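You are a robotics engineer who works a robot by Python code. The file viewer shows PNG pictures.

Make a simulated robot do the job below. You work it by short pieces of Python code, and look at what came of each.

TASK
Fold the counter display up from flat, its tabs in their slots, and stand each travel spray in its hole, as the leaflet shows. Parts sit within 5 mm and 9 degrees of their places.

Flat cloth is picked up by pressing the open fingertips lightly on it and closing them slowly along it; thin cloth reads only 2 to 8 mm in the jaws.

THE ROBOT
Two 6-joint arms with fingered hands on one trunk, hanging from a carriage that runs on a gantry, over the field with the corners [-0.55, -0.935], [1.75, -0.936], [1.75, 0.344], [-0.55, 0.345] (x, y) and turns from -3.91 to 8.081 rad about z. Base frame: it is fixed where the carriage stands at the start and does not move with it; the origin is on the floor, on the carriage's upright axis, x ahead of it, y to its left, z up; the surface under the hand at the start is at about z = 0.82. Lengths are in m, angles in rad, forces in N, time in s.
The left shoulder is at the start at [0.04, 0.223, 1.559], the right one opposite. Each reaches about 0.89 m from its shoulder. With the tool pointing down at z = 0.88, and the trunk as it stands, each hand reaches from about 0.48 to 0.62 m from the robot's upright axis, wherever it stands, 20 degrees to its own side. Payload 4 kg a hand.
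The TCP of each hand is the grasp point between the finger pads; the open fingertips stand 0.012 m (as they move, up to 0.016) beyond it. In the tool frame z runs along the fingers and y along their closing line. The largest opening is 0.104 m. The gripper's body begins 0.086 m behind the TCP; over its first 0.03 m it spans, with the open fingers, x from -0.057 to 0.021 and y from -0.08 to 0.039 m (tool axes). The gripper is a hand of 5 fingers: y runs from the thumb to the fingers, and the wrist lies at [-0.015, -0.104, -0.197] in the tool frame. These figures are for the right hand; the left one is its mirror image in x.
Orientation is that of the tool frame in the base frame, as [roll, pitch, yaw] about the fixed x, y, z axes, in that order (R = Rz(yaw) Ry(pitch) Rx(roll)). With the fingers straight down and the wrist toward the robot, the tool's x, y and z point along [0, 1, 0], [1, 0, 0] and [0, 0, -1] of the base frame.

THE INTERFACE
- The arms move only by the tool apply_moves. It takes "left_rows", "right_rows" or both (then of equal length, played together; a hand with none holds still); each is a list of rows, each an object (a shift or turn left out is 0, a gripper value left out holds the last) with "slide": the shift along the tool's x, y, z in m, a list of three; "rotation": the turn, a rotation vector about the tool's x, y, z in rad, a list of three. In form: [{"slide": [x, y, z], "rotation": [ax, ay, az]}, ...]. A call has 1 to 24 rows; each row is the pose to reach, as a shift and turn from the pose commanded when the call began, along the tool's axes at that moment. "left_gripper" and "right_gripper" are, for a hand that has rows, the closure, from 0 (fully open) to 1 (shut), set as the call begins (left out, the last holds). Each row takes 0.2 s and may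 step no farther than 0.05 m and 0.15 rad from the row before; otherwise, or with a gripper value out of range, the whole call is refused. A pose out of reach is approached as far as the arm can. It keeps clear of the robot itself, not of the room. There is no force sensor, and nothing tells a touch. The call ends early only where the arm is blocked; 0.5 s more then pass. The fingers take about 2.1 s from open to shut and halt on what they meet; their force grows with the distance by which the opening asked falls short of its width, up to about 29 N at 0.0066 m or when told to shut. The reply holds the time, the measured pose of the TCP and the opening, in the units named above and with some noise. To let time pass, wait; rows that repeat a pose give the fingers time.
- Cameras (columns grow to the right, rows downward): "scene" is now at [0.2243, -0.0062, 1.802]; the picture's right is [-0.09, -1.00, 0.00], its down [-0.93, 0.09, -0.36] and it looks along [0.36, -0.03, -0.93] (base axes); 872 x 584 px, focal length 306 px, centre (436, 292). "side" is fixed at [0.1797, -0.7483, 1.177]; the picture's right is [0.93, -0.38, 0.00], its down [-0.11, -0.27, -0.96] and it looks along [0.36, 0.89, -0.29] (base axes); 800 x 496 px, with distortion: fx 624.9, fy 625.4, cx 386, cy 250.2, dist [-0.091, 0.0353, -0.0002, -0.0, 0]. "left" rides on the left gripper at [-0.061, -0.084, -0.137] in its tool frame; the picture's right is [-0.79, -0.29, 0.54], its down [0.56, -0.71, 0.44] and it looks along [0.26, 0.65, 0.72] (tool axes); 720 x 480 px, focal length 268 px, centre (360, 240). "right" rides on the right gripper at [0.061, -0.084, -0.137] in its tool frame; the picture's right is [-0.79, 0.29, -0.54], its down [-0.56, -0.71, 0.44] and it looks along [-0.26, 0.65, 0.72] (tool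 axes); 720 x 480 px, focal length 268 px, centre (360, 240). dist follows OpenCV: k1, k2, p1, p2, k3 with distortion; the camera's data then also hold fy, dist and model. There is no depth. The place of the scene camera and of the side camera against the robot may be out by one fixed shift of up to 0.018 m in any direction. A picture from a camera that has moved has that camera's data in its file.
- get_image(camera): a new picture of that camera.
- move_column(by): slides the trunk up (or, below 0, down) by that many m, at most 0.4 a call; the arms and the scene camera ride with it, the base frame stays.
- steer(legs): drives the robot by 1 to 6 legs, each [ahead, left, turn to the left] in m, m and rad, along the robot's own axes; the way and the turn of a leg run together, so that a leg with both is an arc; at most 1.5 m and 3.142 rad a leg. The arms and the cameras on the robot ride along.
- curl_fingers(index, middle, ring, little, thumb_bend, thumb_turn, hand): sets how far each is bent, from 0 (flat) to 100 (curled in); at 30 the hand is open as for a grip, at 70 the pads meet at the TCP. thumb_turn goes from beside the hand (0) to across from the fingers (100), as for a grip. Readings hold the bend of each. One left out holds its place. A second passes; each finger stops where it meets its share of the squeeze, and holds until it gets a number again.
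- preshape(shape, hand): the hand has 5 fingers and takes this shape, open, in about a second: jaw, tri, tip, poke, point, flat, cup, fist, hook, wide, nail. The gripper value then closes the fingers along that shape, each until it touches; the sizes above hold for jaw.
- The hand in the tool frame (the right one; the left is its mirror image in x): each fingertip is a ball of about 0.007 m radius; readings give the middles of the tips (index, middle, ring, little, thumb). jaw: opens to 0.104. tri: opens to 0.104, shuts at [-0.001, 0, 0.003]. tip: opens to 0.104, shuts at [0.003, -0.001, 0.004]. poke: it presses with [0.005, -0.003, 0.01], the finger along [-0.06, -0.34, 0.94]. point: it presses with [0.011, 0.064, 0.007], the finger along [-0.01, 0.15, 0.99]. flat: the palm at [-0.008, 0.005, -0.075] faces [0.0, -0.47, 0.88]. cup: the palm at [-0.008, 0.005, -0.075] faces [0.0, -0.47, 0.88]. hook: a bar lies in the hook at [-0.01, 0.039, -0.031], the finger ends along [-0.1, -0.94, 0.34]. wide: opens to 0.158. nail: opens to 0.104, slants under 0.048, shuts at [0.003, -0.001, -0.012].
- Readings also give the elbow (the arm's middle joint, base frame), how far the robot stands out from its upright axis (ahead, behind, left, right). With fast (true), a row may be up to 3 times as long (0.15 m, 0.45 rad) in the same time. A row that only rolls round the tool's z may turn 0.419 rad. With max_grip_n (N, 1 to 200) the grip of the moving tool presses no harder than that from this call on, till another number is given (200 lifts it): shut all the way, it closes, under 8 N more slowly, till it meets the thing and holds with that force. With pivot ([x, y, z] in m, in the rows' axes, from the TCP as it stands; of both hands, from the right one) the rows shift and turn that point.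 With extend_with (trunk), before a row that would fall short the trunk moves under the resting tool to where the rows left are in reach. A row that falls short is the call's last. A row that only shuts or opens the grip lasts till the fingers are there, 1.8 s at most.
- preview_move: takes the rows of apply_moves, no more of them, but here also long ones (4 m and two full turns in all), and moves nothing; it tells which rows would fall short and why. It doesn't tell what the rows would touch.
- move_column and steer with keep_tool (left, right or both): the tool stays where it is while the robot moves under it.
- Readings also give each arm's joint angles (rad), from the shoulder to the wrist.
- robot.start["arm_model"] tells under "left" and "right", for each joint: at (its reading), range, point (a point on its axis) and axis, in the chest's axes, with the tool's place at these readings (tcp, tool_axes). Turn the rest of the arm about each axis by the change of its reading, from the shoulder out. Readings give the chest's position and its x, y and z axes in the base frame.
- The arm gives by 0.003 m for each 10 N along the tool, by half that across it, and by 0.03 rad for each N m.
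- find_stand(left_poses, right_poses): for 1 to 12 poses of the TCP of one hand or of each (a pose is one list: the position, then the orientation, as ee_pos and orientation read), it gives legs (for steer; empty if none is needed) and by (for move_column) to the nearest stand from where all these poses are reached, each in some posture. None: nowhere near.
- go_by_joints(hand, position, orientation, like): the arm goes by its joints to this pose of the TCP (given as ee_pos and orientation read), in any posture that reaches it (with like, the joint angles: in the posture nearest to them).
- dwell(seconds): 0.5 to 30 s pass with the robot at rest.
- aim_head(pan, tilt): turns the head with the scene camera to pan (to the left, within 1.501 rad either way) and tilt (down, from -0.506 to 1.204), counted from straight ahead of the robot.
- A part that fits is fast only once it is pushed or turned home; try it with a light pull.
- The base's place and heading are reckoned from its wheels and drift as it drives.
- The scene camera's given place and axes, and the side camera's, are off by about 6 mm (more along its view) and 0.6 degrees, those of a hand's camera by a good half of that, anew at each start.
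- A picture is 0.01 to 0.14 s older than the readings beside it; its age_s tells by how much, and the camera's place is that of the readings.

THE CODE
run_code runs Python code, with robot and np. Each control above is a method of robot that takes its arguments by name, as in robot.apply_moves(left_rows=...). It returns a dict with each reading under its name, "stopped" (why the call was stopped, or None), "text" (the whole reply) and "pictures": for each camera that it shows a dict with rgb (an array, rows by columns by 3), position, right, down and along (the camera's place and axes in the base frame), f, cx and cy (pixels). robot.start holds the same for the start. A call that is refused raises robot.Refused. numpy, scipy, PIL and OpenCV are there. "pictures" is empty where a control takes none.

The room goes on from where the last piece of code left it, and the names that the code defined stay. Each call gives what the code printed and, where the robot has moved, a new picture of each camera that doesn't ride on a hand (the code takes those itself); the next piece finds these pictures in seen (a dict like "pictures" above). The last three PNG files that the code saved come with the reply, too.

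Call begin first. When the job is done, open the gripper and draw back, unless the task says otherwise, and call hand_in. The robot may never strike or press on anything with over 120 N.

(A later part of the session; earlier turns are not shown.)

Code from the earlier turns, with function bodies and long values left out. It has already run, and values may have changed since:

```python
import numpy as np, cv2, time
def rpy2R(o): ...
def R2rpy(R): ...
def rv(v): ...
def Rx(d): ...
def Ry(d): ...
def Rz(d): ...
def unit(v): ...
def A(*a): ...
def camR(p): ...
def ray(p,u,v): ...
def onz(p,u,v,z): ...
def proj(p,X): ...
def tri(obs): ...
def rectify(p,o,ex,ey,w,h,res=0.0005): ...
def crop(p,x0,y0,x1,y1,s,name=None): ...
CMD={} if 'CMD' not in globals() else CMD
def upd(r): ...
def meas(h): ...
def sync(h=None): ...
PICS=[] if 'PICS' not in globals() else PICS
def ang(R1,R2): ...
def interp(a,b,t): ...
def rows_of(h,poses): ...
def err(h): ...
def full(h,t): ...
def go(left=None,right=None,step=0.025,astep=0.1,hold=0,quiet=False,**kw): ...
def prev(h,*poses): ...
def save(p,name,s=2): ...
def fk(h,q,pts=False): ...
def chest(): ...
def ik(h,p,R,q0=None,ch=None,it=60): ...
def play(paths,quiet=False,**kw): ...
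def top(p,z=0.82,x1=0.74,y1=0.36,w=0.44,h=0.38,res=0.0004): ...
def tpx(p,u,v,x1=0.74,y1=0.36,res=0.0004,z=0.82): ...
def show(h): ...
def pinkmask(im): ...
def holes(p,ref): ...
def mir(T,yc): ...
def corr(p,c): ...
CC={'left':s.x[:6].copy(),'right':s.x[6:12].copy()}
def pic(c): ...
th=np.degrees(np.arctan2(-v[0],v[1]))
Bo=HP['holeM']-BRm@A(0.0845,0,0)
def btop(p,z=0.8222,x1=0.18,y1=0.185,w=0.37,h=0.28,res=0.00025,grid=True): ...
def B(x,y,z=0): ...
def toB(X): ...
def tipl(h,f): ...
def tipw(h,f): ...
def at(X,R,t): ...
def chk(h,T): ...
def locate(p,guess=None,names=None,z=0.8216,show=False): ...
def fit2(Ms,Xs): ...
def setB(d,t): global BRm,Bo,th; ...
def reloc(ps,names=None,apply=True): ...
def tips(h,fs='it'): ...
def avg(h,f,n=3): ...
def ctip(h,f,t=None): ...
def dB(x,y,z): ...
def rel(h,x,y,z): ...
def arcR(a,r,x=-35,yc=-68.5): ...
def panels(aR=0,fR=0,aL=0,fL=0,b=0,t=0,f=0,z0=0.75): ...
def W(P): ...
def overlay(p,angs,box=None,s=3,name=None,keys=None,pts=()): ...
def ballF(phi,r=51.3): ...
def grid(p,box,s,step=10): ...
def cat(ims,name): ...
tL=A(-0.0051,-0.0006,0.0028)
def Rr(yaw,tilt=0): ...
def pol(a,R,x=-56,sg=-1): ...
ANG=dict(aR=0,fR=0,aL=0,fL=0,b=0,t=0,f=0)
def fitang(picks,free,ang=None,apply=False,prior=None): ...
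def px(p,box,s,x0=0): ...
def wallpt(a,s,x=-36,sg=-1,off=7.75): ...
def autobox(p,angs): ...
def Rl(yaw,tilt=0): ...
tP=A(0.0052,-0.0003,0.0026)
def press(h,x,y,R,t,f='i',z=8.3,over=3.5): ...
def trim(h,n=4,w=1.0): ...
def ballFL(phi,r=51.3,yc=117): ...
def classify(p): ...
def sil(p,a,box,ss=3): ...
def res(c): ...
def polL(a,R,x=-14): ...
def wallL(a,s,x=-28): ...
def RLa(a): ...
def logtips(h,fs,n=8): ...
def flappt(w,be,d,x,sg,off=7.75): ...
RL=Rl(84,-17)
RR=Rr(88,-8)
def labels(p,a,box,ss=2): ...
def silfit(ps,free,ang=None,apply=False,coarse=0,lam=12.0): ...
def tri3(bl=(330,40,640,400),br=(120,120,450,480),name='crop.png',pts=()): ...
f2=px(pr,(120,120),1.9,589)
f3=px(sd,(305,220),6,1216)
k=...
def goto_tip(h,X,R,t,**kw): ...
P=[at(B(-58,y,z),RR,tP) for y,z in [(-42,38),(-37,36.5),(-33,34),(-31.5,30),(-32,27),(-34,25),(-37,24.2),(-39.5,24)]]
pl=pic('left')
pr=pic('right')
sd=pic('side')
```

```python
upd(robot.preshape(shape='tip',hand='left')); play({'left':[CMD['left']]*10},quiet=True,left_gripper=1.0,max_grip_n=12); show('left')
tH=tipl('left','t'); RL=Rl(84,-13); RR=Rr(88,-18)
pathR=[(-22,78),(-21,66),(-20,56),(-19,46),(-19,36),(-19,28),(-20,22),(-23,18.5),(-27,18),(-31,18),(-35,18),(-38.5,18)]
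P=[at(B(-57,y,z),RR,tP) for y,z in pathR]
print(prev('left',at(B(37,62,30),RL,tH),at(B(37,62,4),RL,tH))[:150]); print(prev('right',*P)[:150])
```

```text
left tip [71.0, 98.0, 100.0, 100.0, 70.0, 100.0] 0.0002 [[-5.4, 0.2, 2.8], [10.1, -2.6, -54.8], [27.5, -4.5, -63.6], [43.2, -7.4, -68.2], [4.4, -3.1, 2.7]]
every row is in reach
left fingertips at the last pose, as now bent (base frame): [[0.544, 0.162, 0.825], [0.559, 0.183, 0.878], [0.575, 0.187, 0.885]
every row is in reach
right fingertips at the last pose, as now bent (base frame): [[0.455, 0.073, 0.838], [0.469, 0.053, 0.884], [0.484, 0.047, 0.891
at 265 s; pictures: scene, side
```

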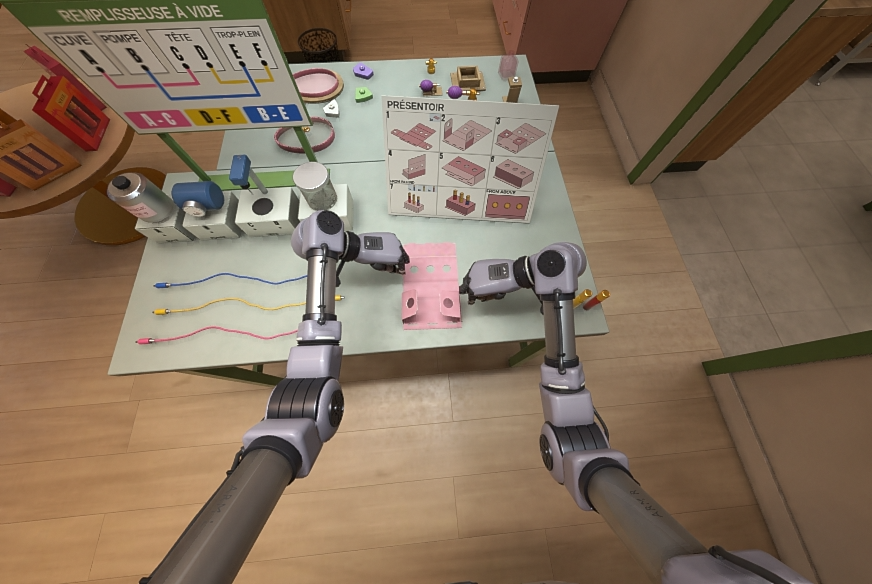

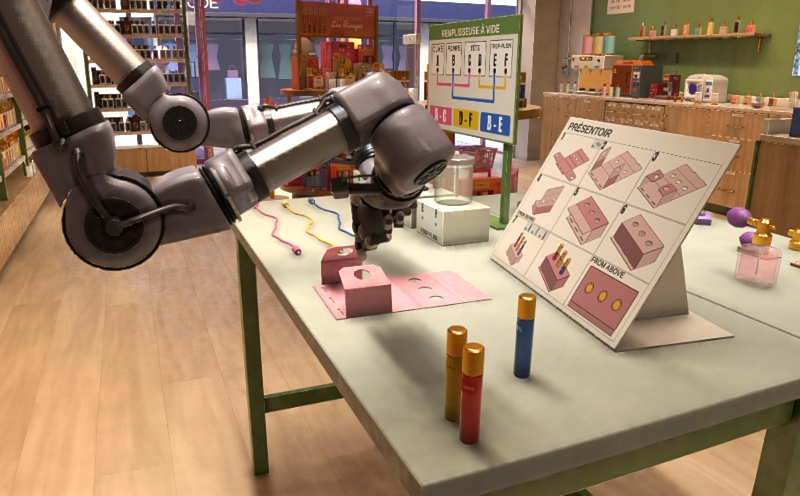

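```python
go(left=at(B(37,62,50),RL,tH),right=at(B(-56,-40,90),RR,tP),quiet=True)
press('left',37,62,RL,tH,f='t',over=3.5)
pathR=[(-27,74),(-26,66),(-24,58),(-22,50),(-20,42),(-19,34),(-19,27),(-20,21)]
P=[at(B(-56,y,z),RR,tP) for y,z in pathR]
go(right=P[0],step=0.01,hold=1,quiet=True); print(tips('right','i'))
play({'right':P[1:]+[P[-1]]},quiet=True); print(np.round(ctip('right','i',tP),1),tips('right','i'),np.round(tipl('right','i')*1000,1),'L',tips('left'))
pl=pic('left');pr=pic('right'); sd=pic('side'); ANG.update(aR=116,fR=104)
cat([overlay(pr,ANG,box=(220,200,420,440),s=3.5,pts=[tipw('right','i')]),overlay(sd,ANG,box=(320,255,410,330),s=11,pts=[tipw('right','i')])],'crop.png')
```

```text
press left [38.5 61.9 11.1] [3.  1.6 4.4] [ 2.8 -1.1  1.2]
i=[-54.9 -27.3  73. ]
[-56. -20.  21.] i=[-55.  -19.7  21.2] [5.1 0.  2.8] L i=[31.5 54.8 10.3] t=[41.3 60.1 11. ]
at 277 s; pictures: scene, side, crop.png
```

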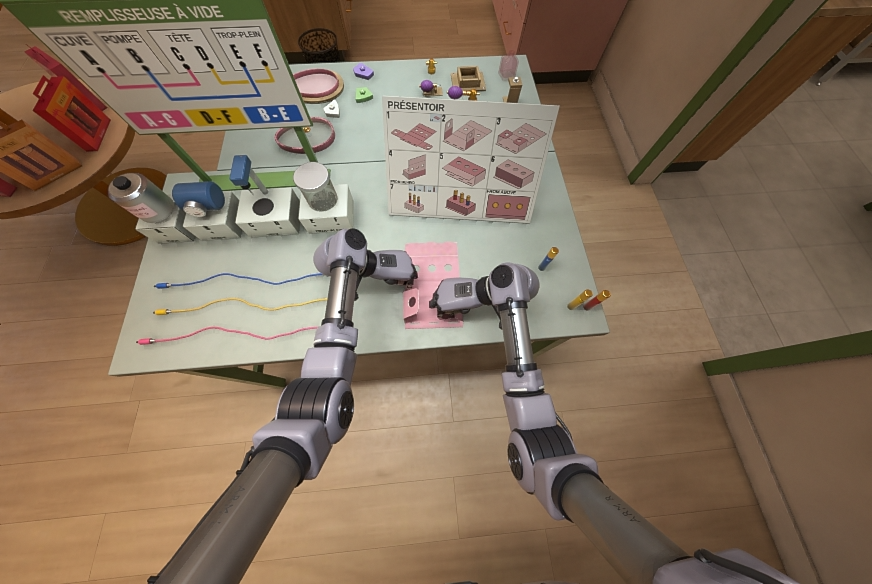

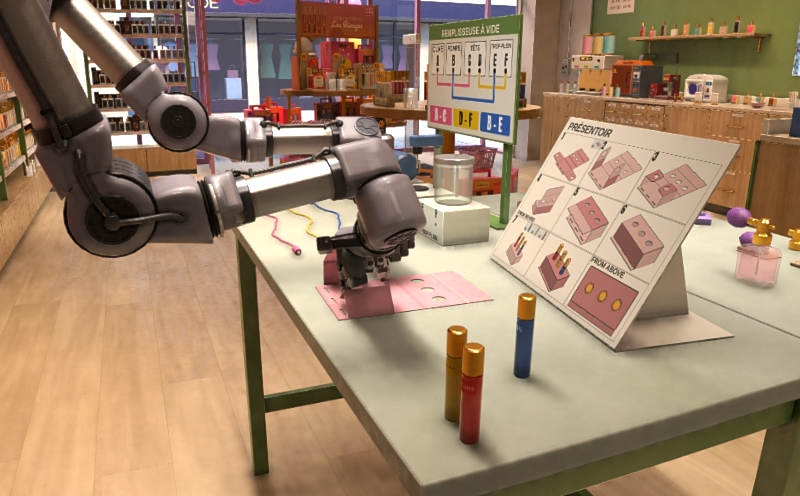

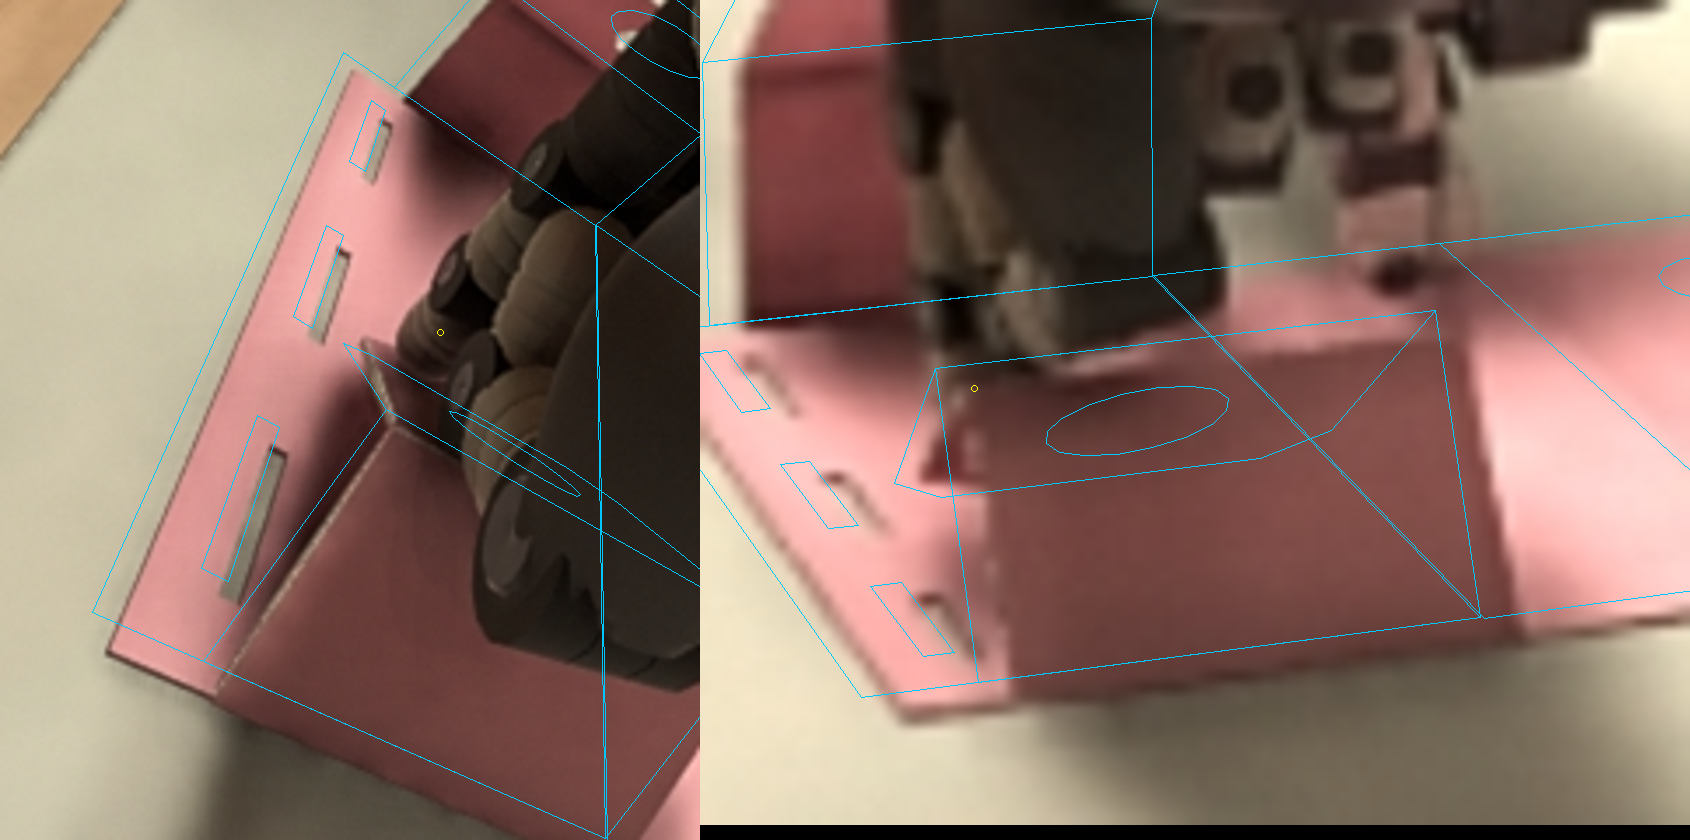

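```python
silfit([pr,sd],['dx','dy','dth','aR'],dict(ANG,aR=120,fR=100),apply=True)
for y,guess in [(-30,108),(-39,98)]:
    go(right=at(B(-57,y,19.5),RR,tP),step=0.003,hold=1,quiet=True)
    pr=pic('right'); sd=pic('side'); print(tips('right','i'),'L',tips('left','t'))
    a=silfit([pr,sd],['dx','dy','dth','aR'],dict(ANG,aR=guess,fR=227-guess),apply=True,coarse=1); ANG['fR']=227-ANG['aR']
cat([overlay(pr,ANG,box=(220,200,420,440),s=3.5,pts=[tipw('right','i')]),overlay(sd,ANG,box=(320,255,410,330),s=11,pts=[tipw('right','i')])],'crop.png')
```

```text
['right', 'side'] {'dx': 3.2, 'dy': -4.0, 'dth': 0.0, 'aR': 125.0}
i=[-54.1 -27.2  23.3] L t=[36.9 63.5 10.9]
['right', 'side'] {'dx': 0.8, 'dy': -2.5, 'dth': 0.6, 'aR': 114.5}
i=[-56.  -37.2  18.5] L t=[37.2 65.1 11. ]
['right', 'side'] {'dx': 0.8, 'dy': -0.8, 'dth': 0.3, 'aR': 118.5}
at 282 s; pictures: scene, side, crop.png
```

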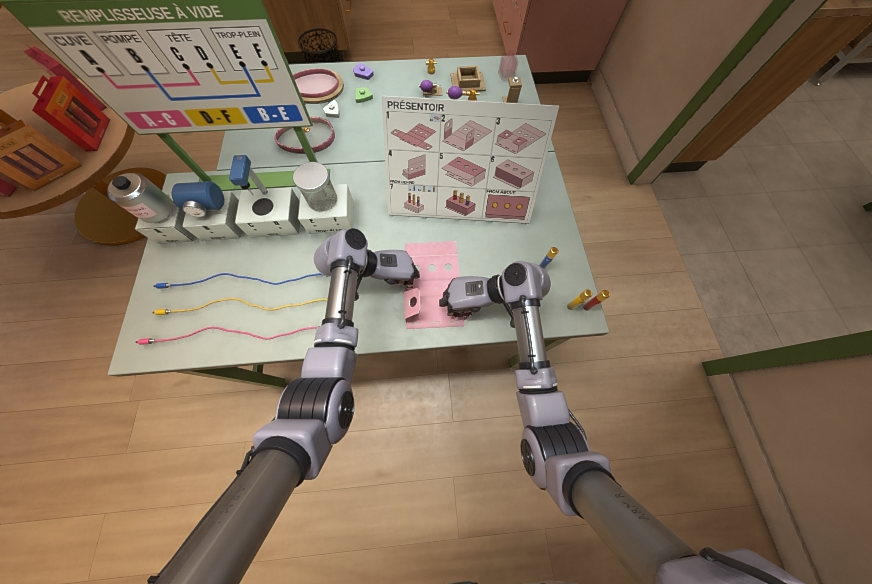

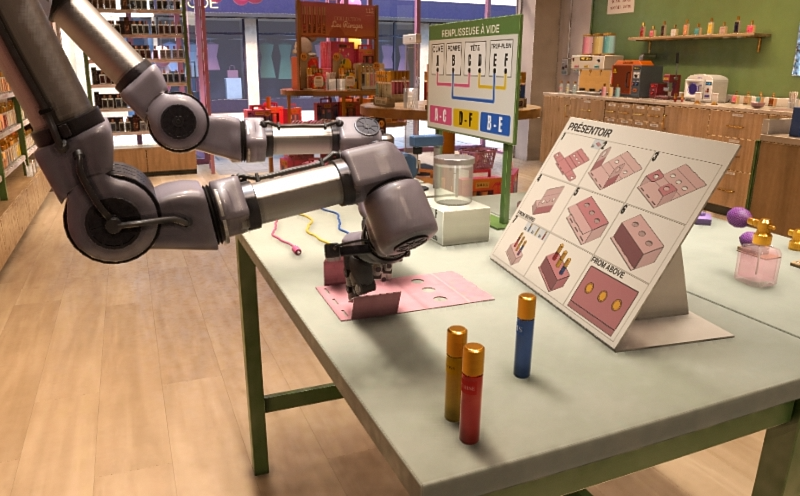

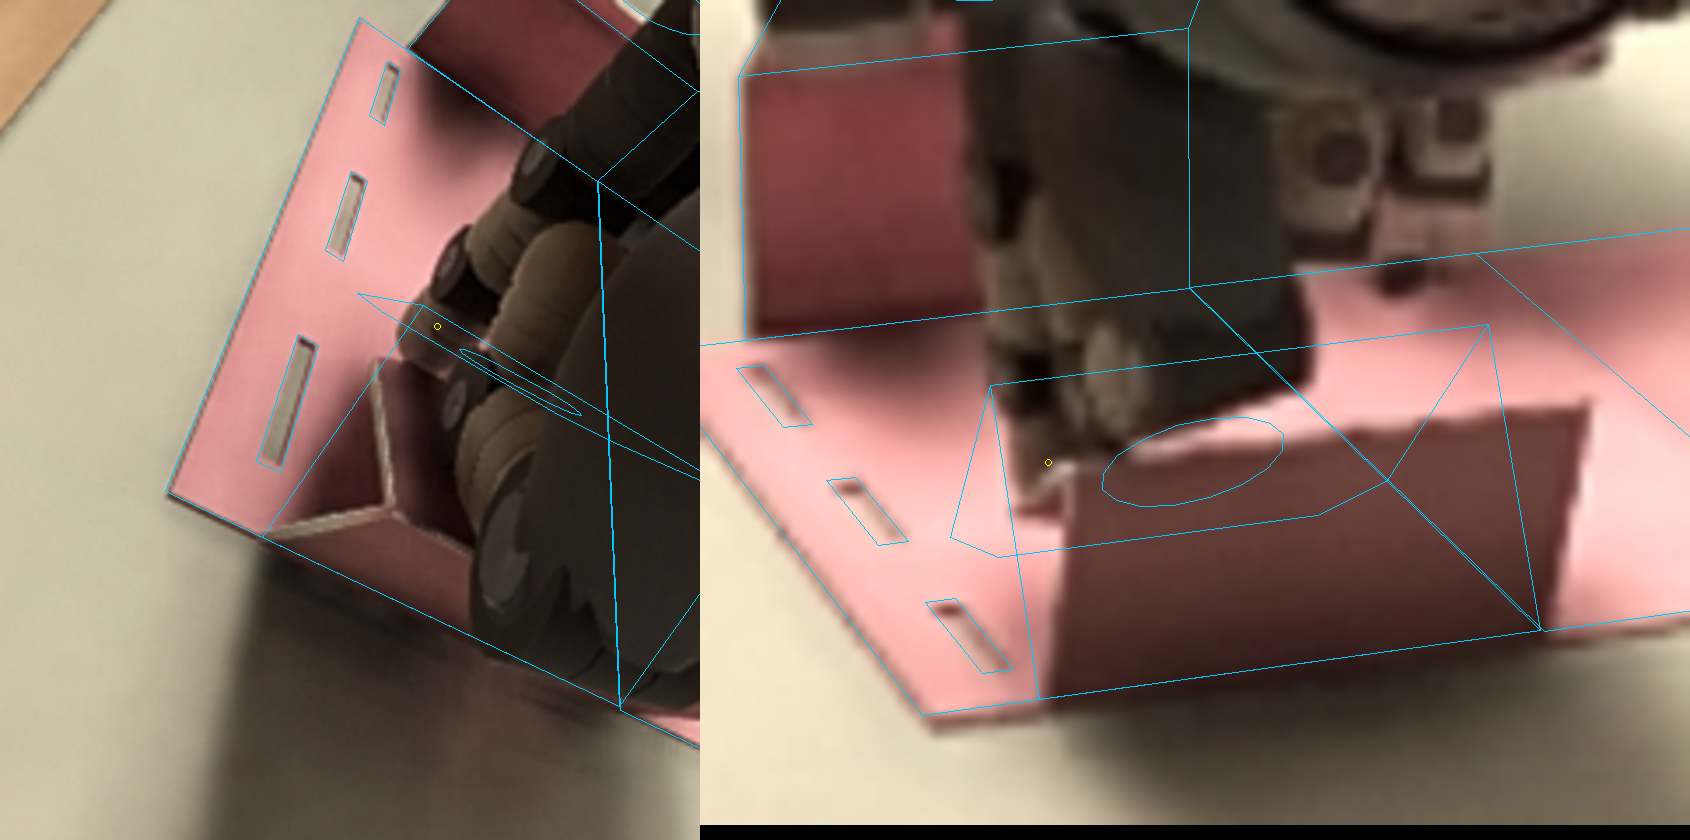

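```python
f2=px(pr,(220,200),3.5,0); f3=px(sd,(320,255),11,700)
fitang([f2('wallR',2,392,511),f2('flapR',4,375,365),f2('wallR',3,264,537),f3('wallR',1,1590,400),f3('wallR',2,1068,467),f3('flapR',4,1020,510)],['aR','fR'],dict(ANG,aR=70,fR=140))
play({'right':[at(B(-57,y,z),RR,tP) for y,z in [(-36,24),(-33,30),(-31,37),(-30,45),(-30,53),(-30,62),(-32,72),(-40,85)]]},quiet=True)
go(left=rel('left',0,0,14),step=0.007,quiet=True)
go(right=at(B(-50,-90,100),Rr(88,-15),tP),left=at(B(37,75,75),RL,tH),hold=2,quiet=True)
pl=pic('left');pr=pic('right'); sd=pic('side'); a=silfit([pl,pr,sd],['dx','dy','dth','aR','fR'],dict(ANG,aR=92,fR=92),apply=True,coarse=1)
tri3(bl=(330,60,640,420),br=(150,90,450,450))
```

```text
{'aR': 68.6, 'fR': 140.3} res [ 0.7  0.7 -0.9 -0.5 -0.4  0.2 -0.5 -0.6  0.2 -0.8 -1.3  0.1]
['left', 'right', 'side'] {'dx': 0.2, 'dy': 2.0, 'dth': 0.0, 'aR': 81.5, 'fR': 152.5}
at 288 s; pictures: scene, side, crop.png
```

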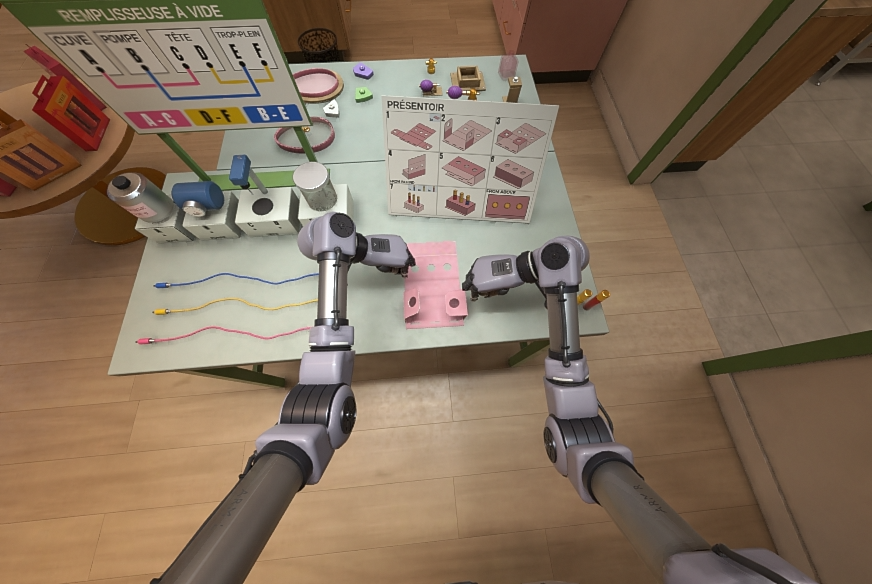

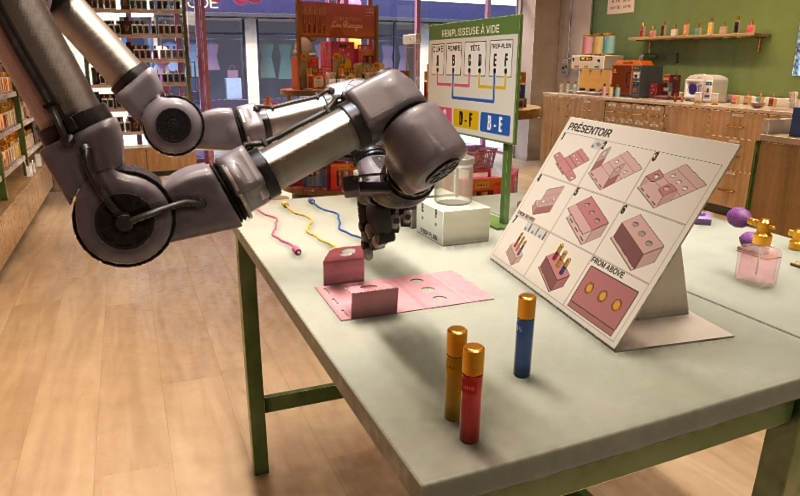

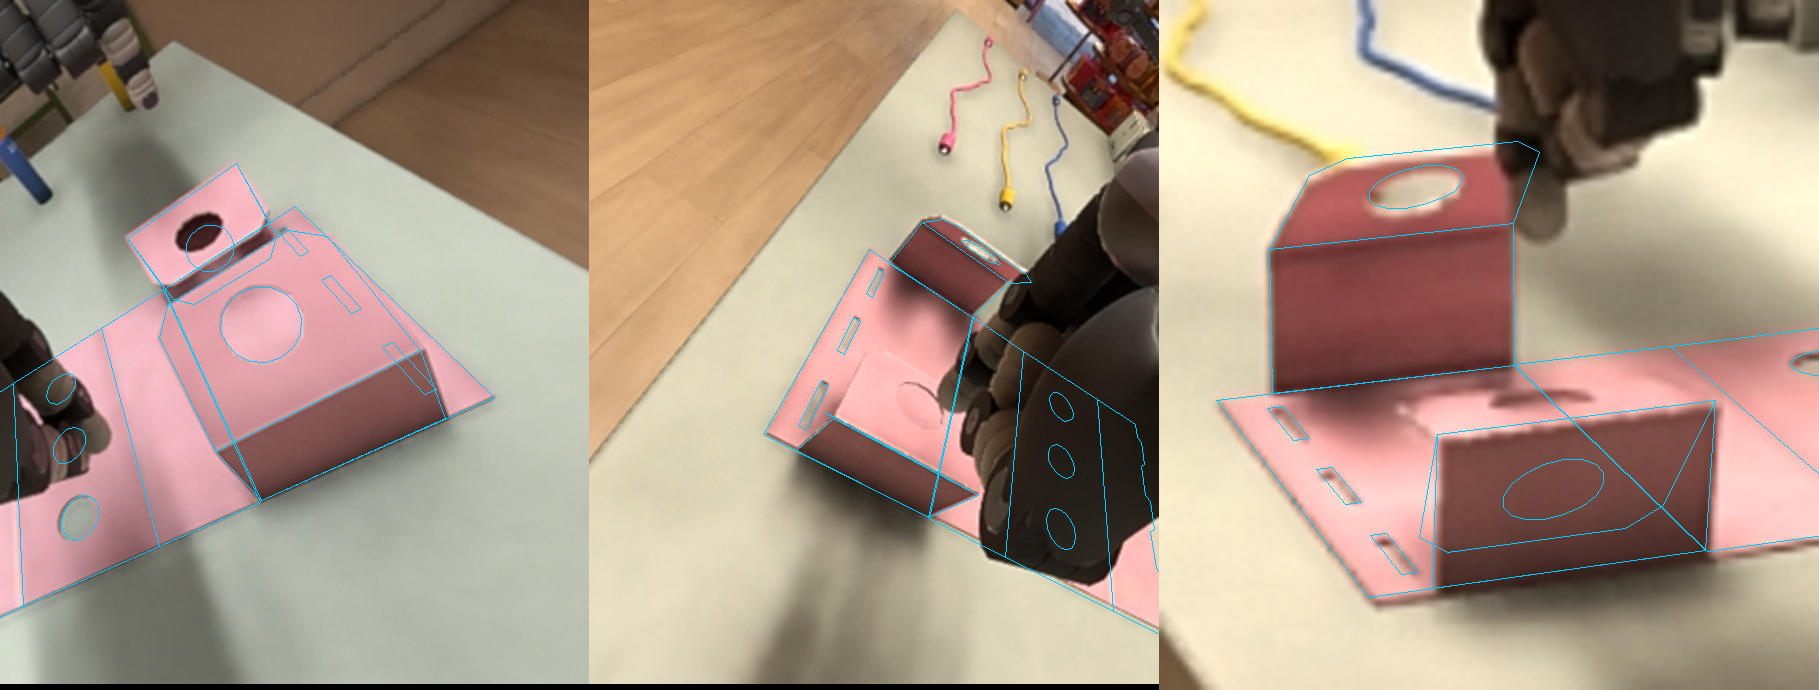

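```python
f1=px(pl,(330,60),1.9,0); f2=px(pr,(150,90),1.9,589); f3=px(sd,(305,220),6,1159)
fitang([f1('fhR',None,199,232),f2('fhR',None,921,405),f2('flapR',4,866,351),f3('fhR',None,1541,398),f3('flapR',4,1400,405),f2('wallR',2,829,414),f1('wallR',2,237,164),f1('wallR',1,126,238)],['aR','fR'],dict(ANG,fR=108),apply=True); print(ANG,Bo,th)
```

```text
{'aR': 81.6, 'fR': 106.8} res [ 0.8  1.  -0.4  0.3  0.8  0.4 -0.7 -0.5 -0.6 -0.8  2.4  2.2 -0.2 -0.4  0.6  0.3]
{'aR': np.float64(81.57942327660919), 'fR': np.float64(106.8048247388169), 'aL': 91.0, 'fL': 47.5, 'b': 0.0, 't': 0.0, 'f': 0.0} [0.518  0.1038 0.8216] -1.6796993397179958
at 288 s; pictures: none, as the robot has not moved
```

```python
ANG={k:float(v) for k,v in ANG.items()}
RR=Rr(88,-15)
go(left=at(B(37,62,50),RL,tH),right=at(B(-45,-102,70),RR,tP),quiet=True)
press('left',37,62,RL,tH,f='t',over=2.5)
go(right=at(B(-45,-100,34),RR,tP),step=0.012,hold=1,quiet=True); print(tips('right','i'))
P=[at(wallpt(a_,33,-45),RR,tP) for a_ in [80,88,96,104,110,116,121,126,130]]
play({'right':P+[P[-1]]},quiet=True); print(np.round(ctip('right','i',tP),1),tips('right','i'),'L',tips('left','t'))
pl=pic('left');pr=pic('right'); sd=pic('side'); ANG.update(aR=130,fR=84); silfit([pr,sd],['dx','dy','dth'],apply=True)
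cat([overlay(pr,ANG,box=(220,160,420,400),s=3.5,pts=[tipw('right','i')]),overlay(sd,ANG,box=(320,255,410,330),s=11,pts=[tipw('right','i')])],'crop.png')
```

```text
press left [39.3 60.5 11.5] [2.6 1.2 3.9] [3.9 0.  1.6]
i=[-43.1 -99.9  34.9]
[-45.  -59.7  31. ] i=[-43.2 -61.5  29.8] L t=[39.2 58.  10.5]
['right', 'side'] {'dx': 1.0, 'dy': -1.8, 'dth': 0.4}
at 300 s; pictures: scene, side, crop.png
```

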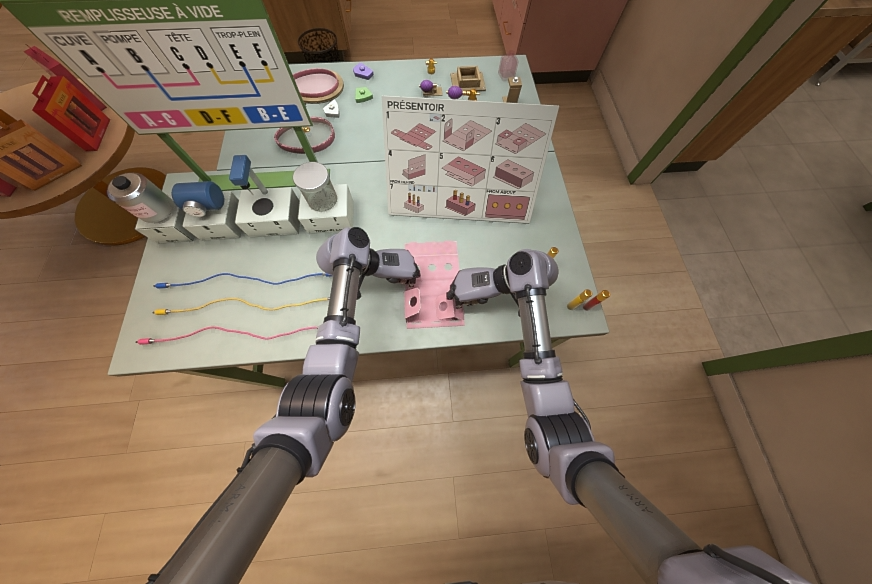

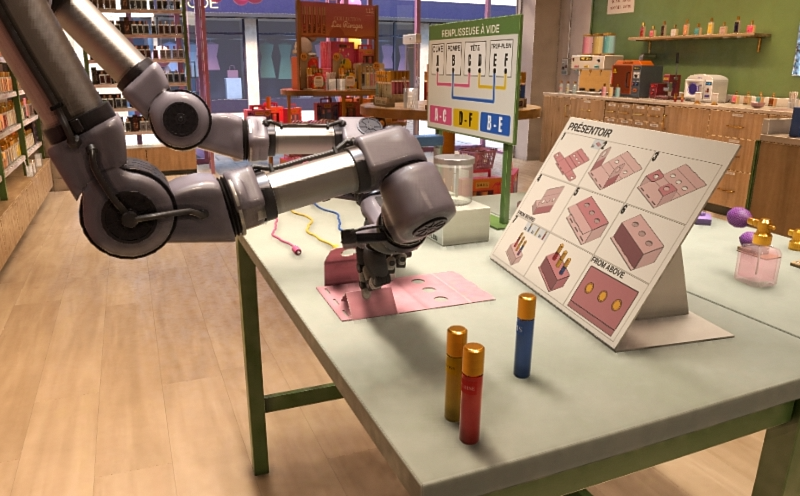

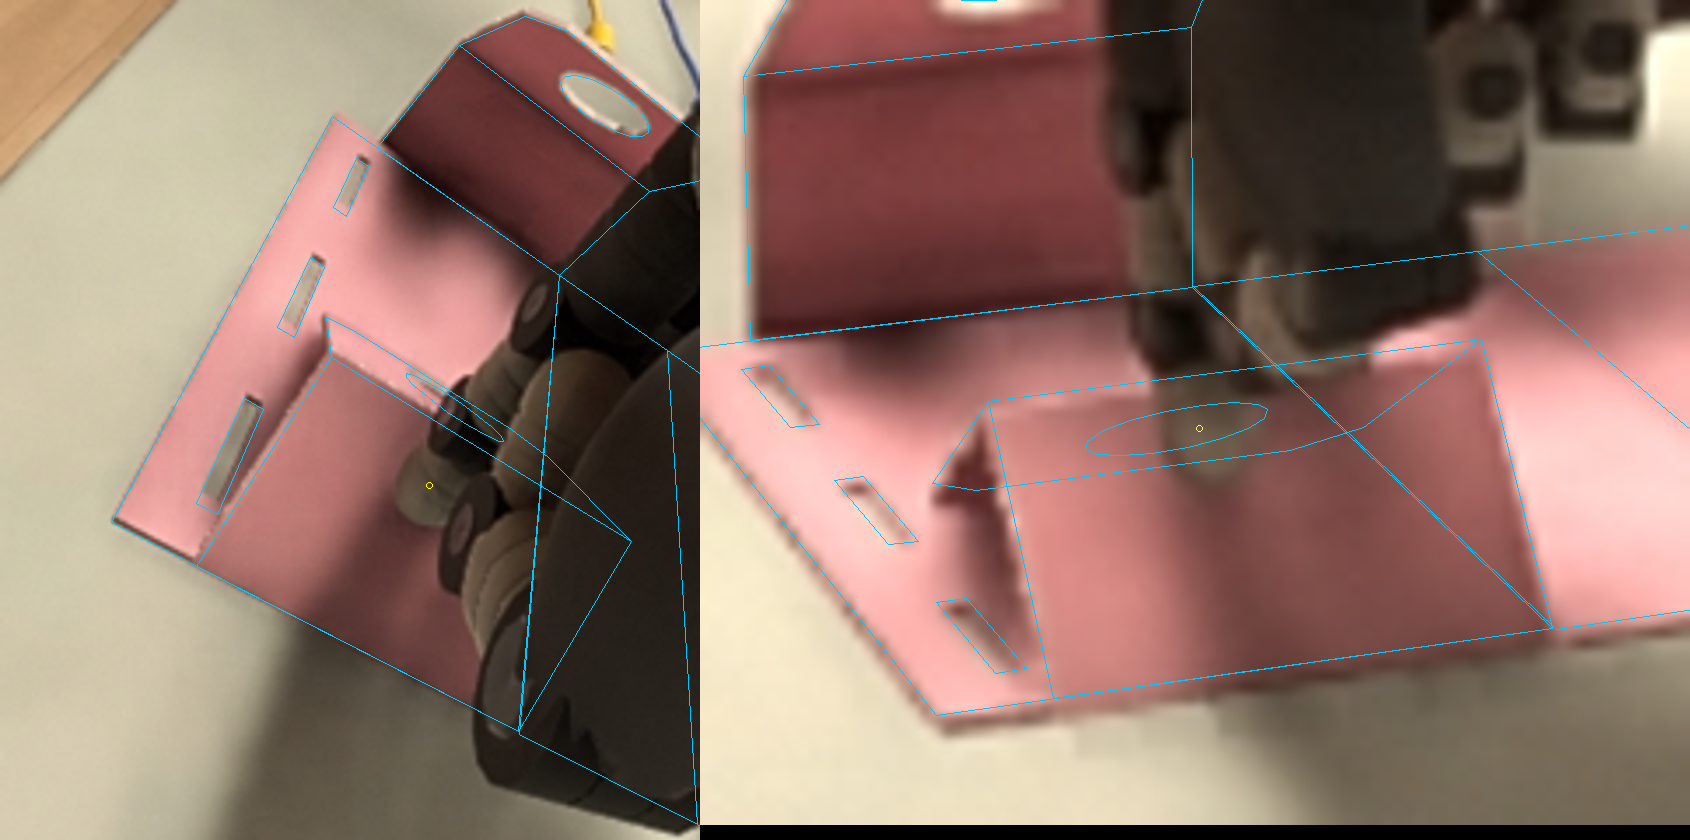

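```python
P=[at(wallpt(a_,33,-45),RR,tP) for a_ in [122,112,102,92,82,70]]
play({'right':P},quiet=True); go(right=at(B(-60,-105,95),Rr(88,-10),tP),hold=2,quiet=True)
pl=pic('left');pr=pic('right'); sd=pic('side'); ANG.update(aR=93,fR=94); silfit([pl,pr,sd],['dx','dy','dth','aR'],apply=True)
def two(br=(220,140,420,380),bs=(320,250,410,330),pts=()): cat([overlay(pr,ANG,box=br,s=3.5,pts=pts),overlay(sd,ANG,box=bs,s=10,pts=pts)],'crop.png')
two()
```

```text
['left', 'right', 'side'] {'dx': -1.0, 'dy': -2.2, 'dth': -0.3, 'aR': 97.0}
at 303 s; pictures: scene, side, crop.png
```

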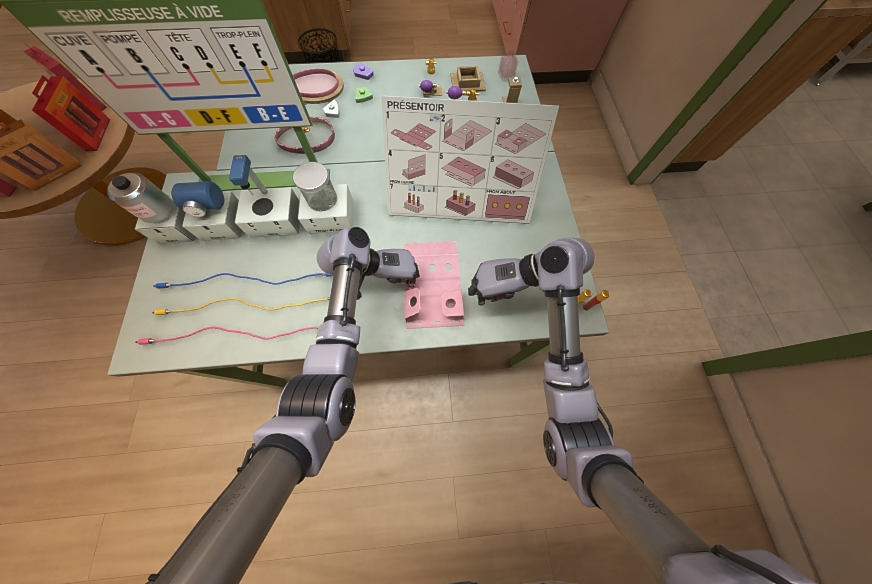

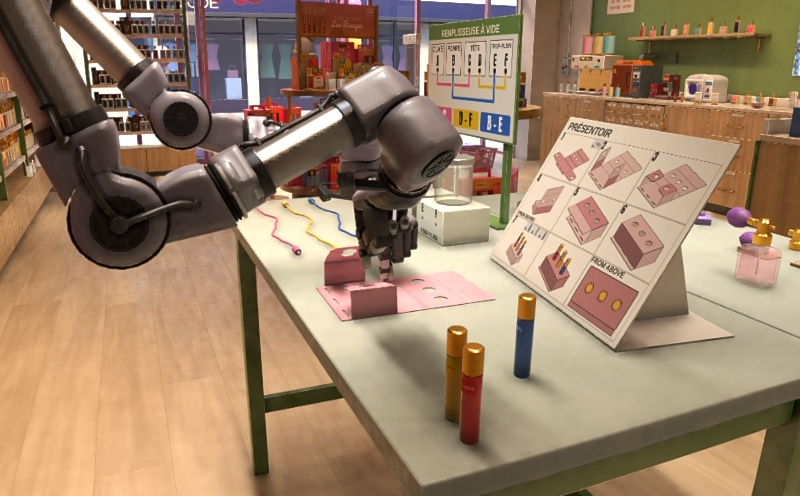

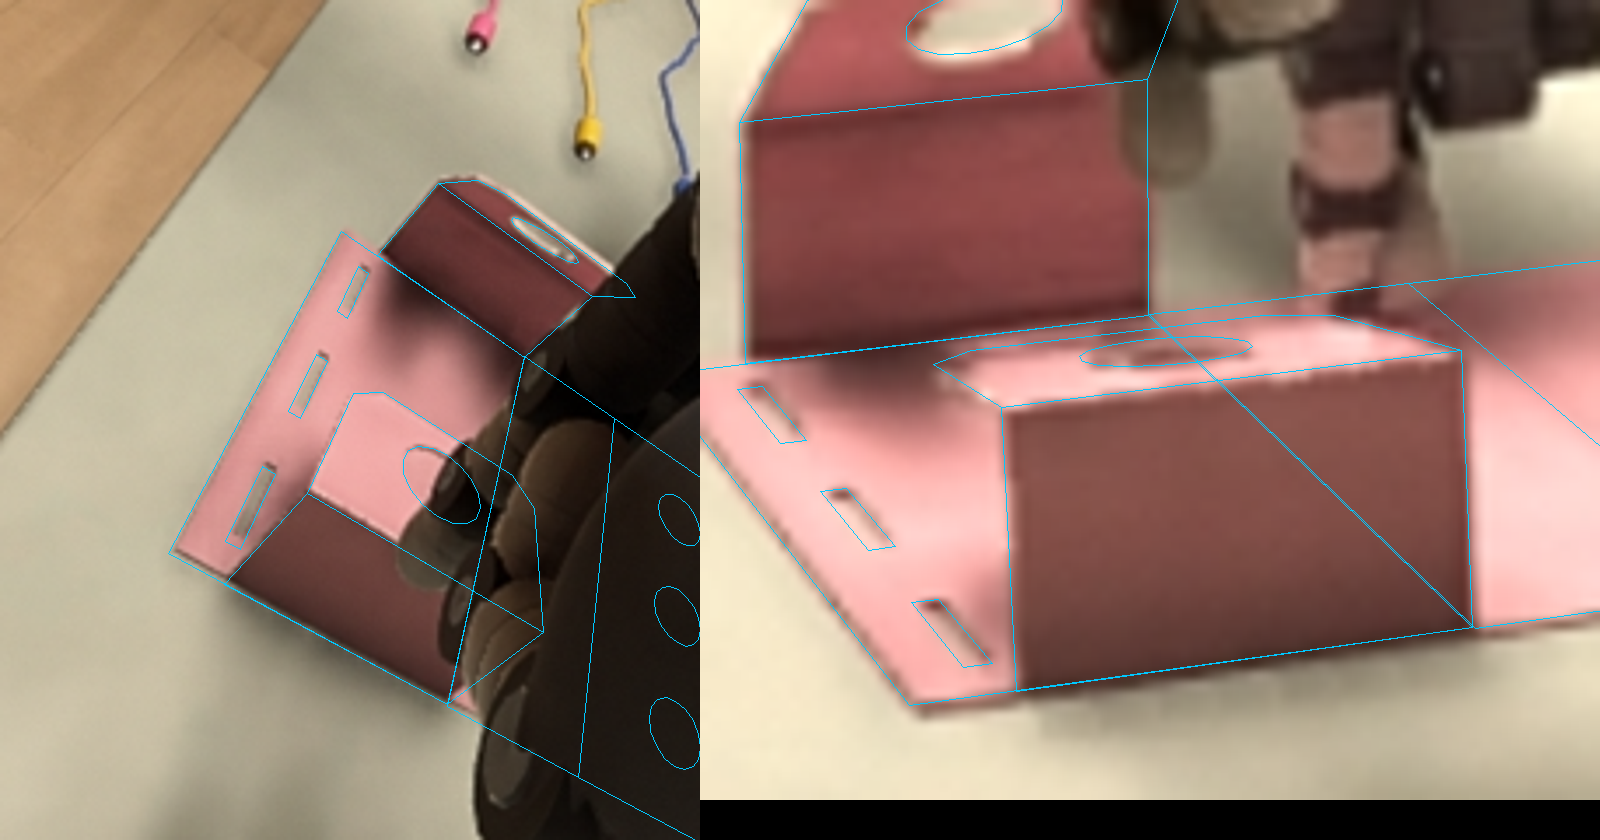

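```python
ANG.update(fR=95)
go(right=at(B(-45,-92,36),RR,tP),step=0.015,hold=1,quiet=True); print(tips('right','i'))
P=[at(wallpt(a_,33,-45),RR,tP) for a_ in [92,102,110,117,123,128,132,135]]
play({'right':P+[P[-1]]},quiet=True); print(np.round(ctip('right','i',tP),1),tips('right','i'),'L',tips('left','t'))
pr=pic('right'); sd=pic('side'); ANG.update(aR=135,fR=77); silfit([pr,sd],['dx','dy','dth'],apply=True)
ims=[overlay(pr,ANG,box=(240,180,400,380),s=3)]
P=[at(wallpt(a_,33,-45),RR,tP) for a_ in [126,116,106,96,86,76]]
play({'right':P},quiet=True); go(right=at(B(-45,-90,95),Rr(88,-10),tP),hold=2,quiet=True)
pr=pic('right'); sd=pic('side'); ANG.update(aR=101,fR=88); silfit([pr,sd],['dx','dy','dth','aR'],apply=True)
cat(ims+[overlay(pr,ANG,box=(220,160,400,380),s=3),overlay(sd,ANG,box=(320,255,410,325),s=9)],'crop.png')
```

```text
i=[-43.5 -94.6  33.1]
[-45.  -57.1  29.6] i=[-44.3 -58.   27.6] L t=[39.4 61.4 11.1]
['right', 'side'] {'dx': -0.5, 'dy': 2.5, 'dth': -0.4}
['right', 'side'] {'dx': 0.8, 'dy': 0.0, 'dth': -0.3, 'aR': 101.0}
at 315 s; pictures: scene, side, crop.png
```

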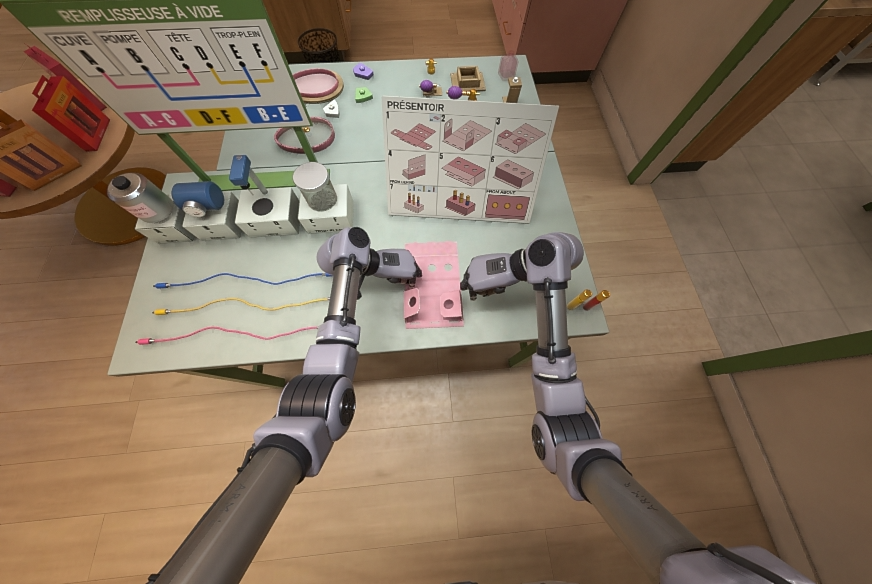

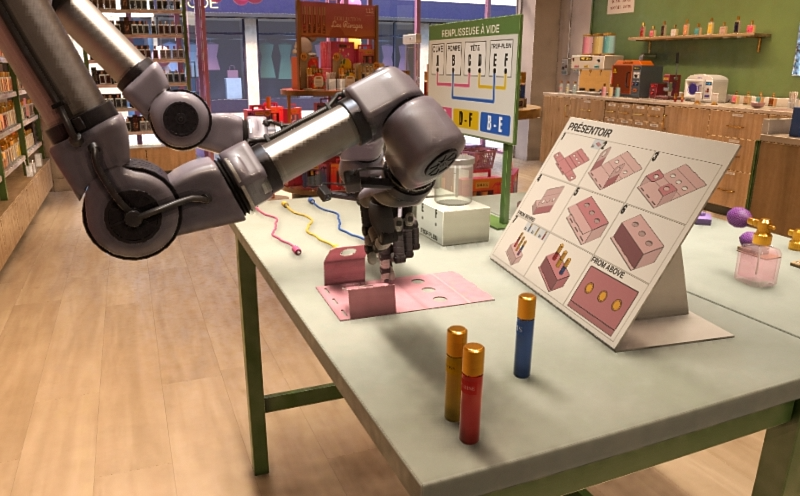

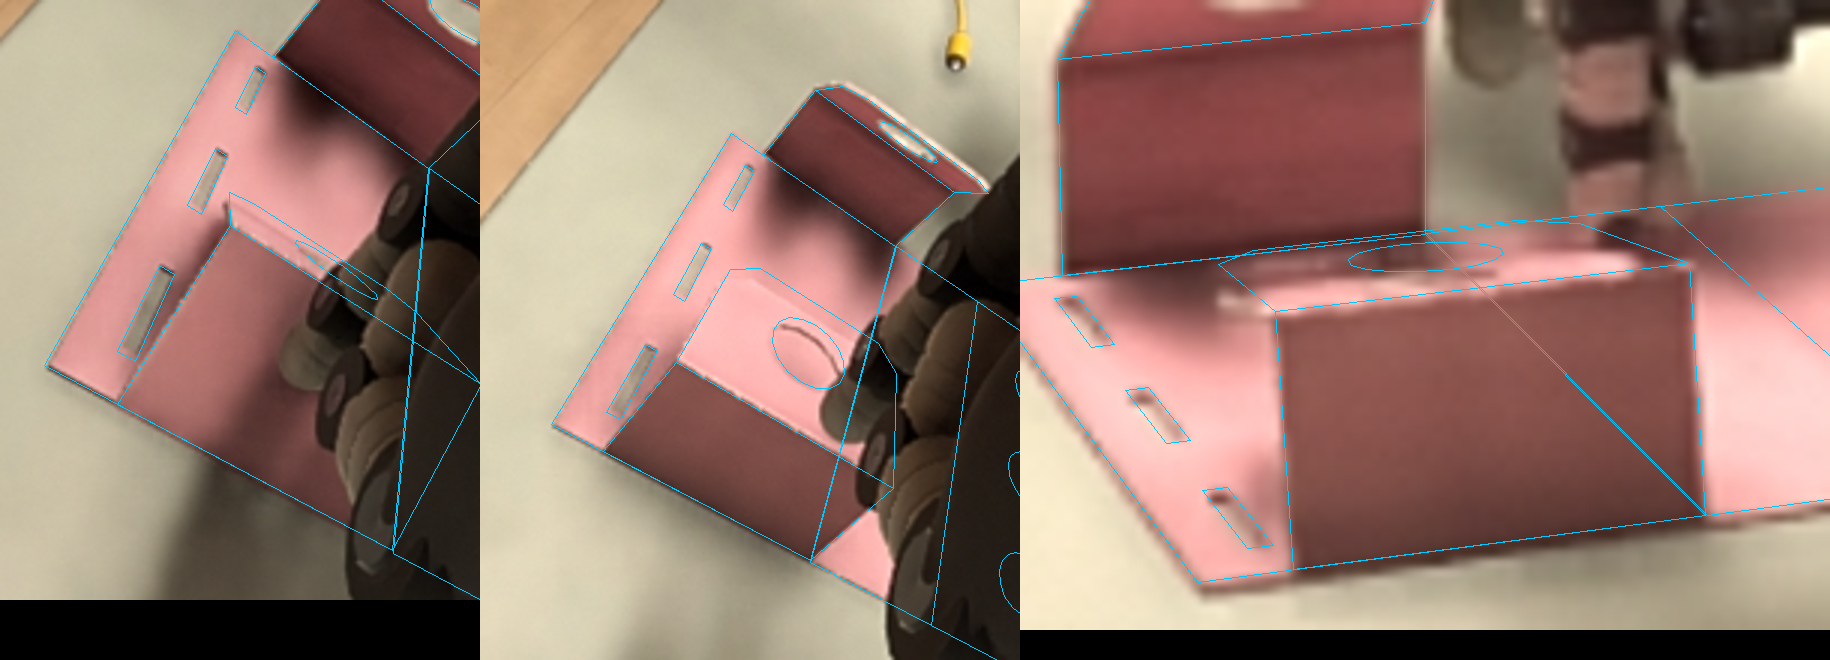

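```python
prL=[corr(p,CC['right']) for p in PICS if p['cam']=='right'][-2]; sdL=[corr(p,CC['side']) for p in PICS if p['cam']=='side'][-2]
f1=px(prL,(240,180),3,0); f2=px(pr,(220,160),3,480); f3=px(sd,(320,255),9,1020)
fitang([f1('wallR',2,231,226),f1('flapR',4,226,204),f1('wallR',3,119,404),f1('base',2,47,367),f1('base',3,237,31)],['aR','fR','dx','dy'],dict(ANG,aR=135,fR=80))
fitang([f2('wallR',2,678,359),f2('flapR',4,722,281),f2('fhR',None,805,360),f3('flapR',4,1217,297),f3('wallR',2,1278,316),f3('wallR',1,1692,266),f2('wallR',3,604,452),f2('base',2,552,426)],['aR','fR','dx','dy'],dict(ANG,fR=95),apply=True)
ANG={k:float(v) for k,v in ANG.items()}
cat([overlay(sdL,dict(ANG,aR=135,fR=79),box=(320,265,410,325),s=10),overlay(sd,ANG,box=(320,265,410,325),s=10)],'crop.png')
```

```text
{'aR': 136.1, 'fR': 79.8, 'dx': -0.0, 'dy': -0.3} res [ 0.2  0.2 -0.3 -0.2 -0.1  0.2 -0.1 -0.4  0.3  0.4]
{'aR': 102.7, 'fR': 93.6, 'dx': 0.3, 'dy': -0.2} res [ 0.2  0.6  0.1 -0.2 -0.6 -0.3  0.5  0.1 -0.3 -0.5 -0.3 -0.4  0.1  0.3  0.  -0.2]
at 315 s; pictures: crop.png
```

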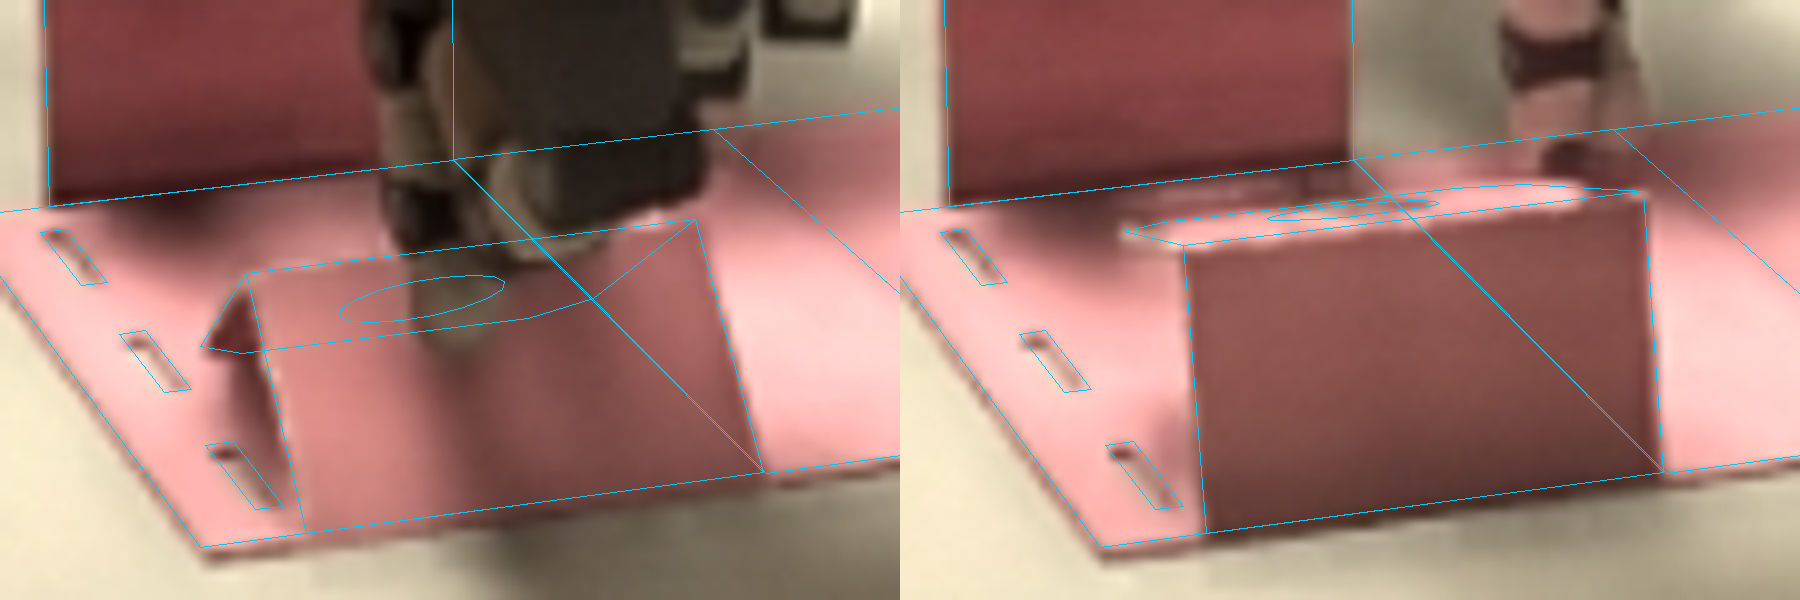

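```python
RR=Rr(88,-15)
go(right=at(B(-45,-90,36),RR,tP),step=0.015,quiet=True)
P=[at(wallpt(a_,33,-45),RR,tP) for a_ in [98,108,117,124,130,135,139]]
play({'right':P+[P[-1]]},quiet=True); print(np.round(ctip('right','i',tP),1),tips('right','i'))
P=[at(wallpt(a_,33,-45),RR,tP) for a_ in [130,120,110,100,90,80]]
play({'right':P},quiet=True); go(right=at(B(-45,-85,90),Rr(88,-12),tP),hold=2,quiet=True)
pr=pic('right'); sd=pic('side'); ANG.update(aR=106,fR=89); silfit([pr,sd],['dx','dy','dth','aR'],apply=True)
two(br=(220,160,400,380),bs=(320,255,410,325))
```

```text
[-45.  -55.2  28.2] i=[-44.8 -56.9  28.4]
['right', 'side'] {'dx': -0.5, 'dy': 2.0, 'dth': -0.7, 'aR': 104.5}
at 325 s; pictures: scene, side, crop.png
```

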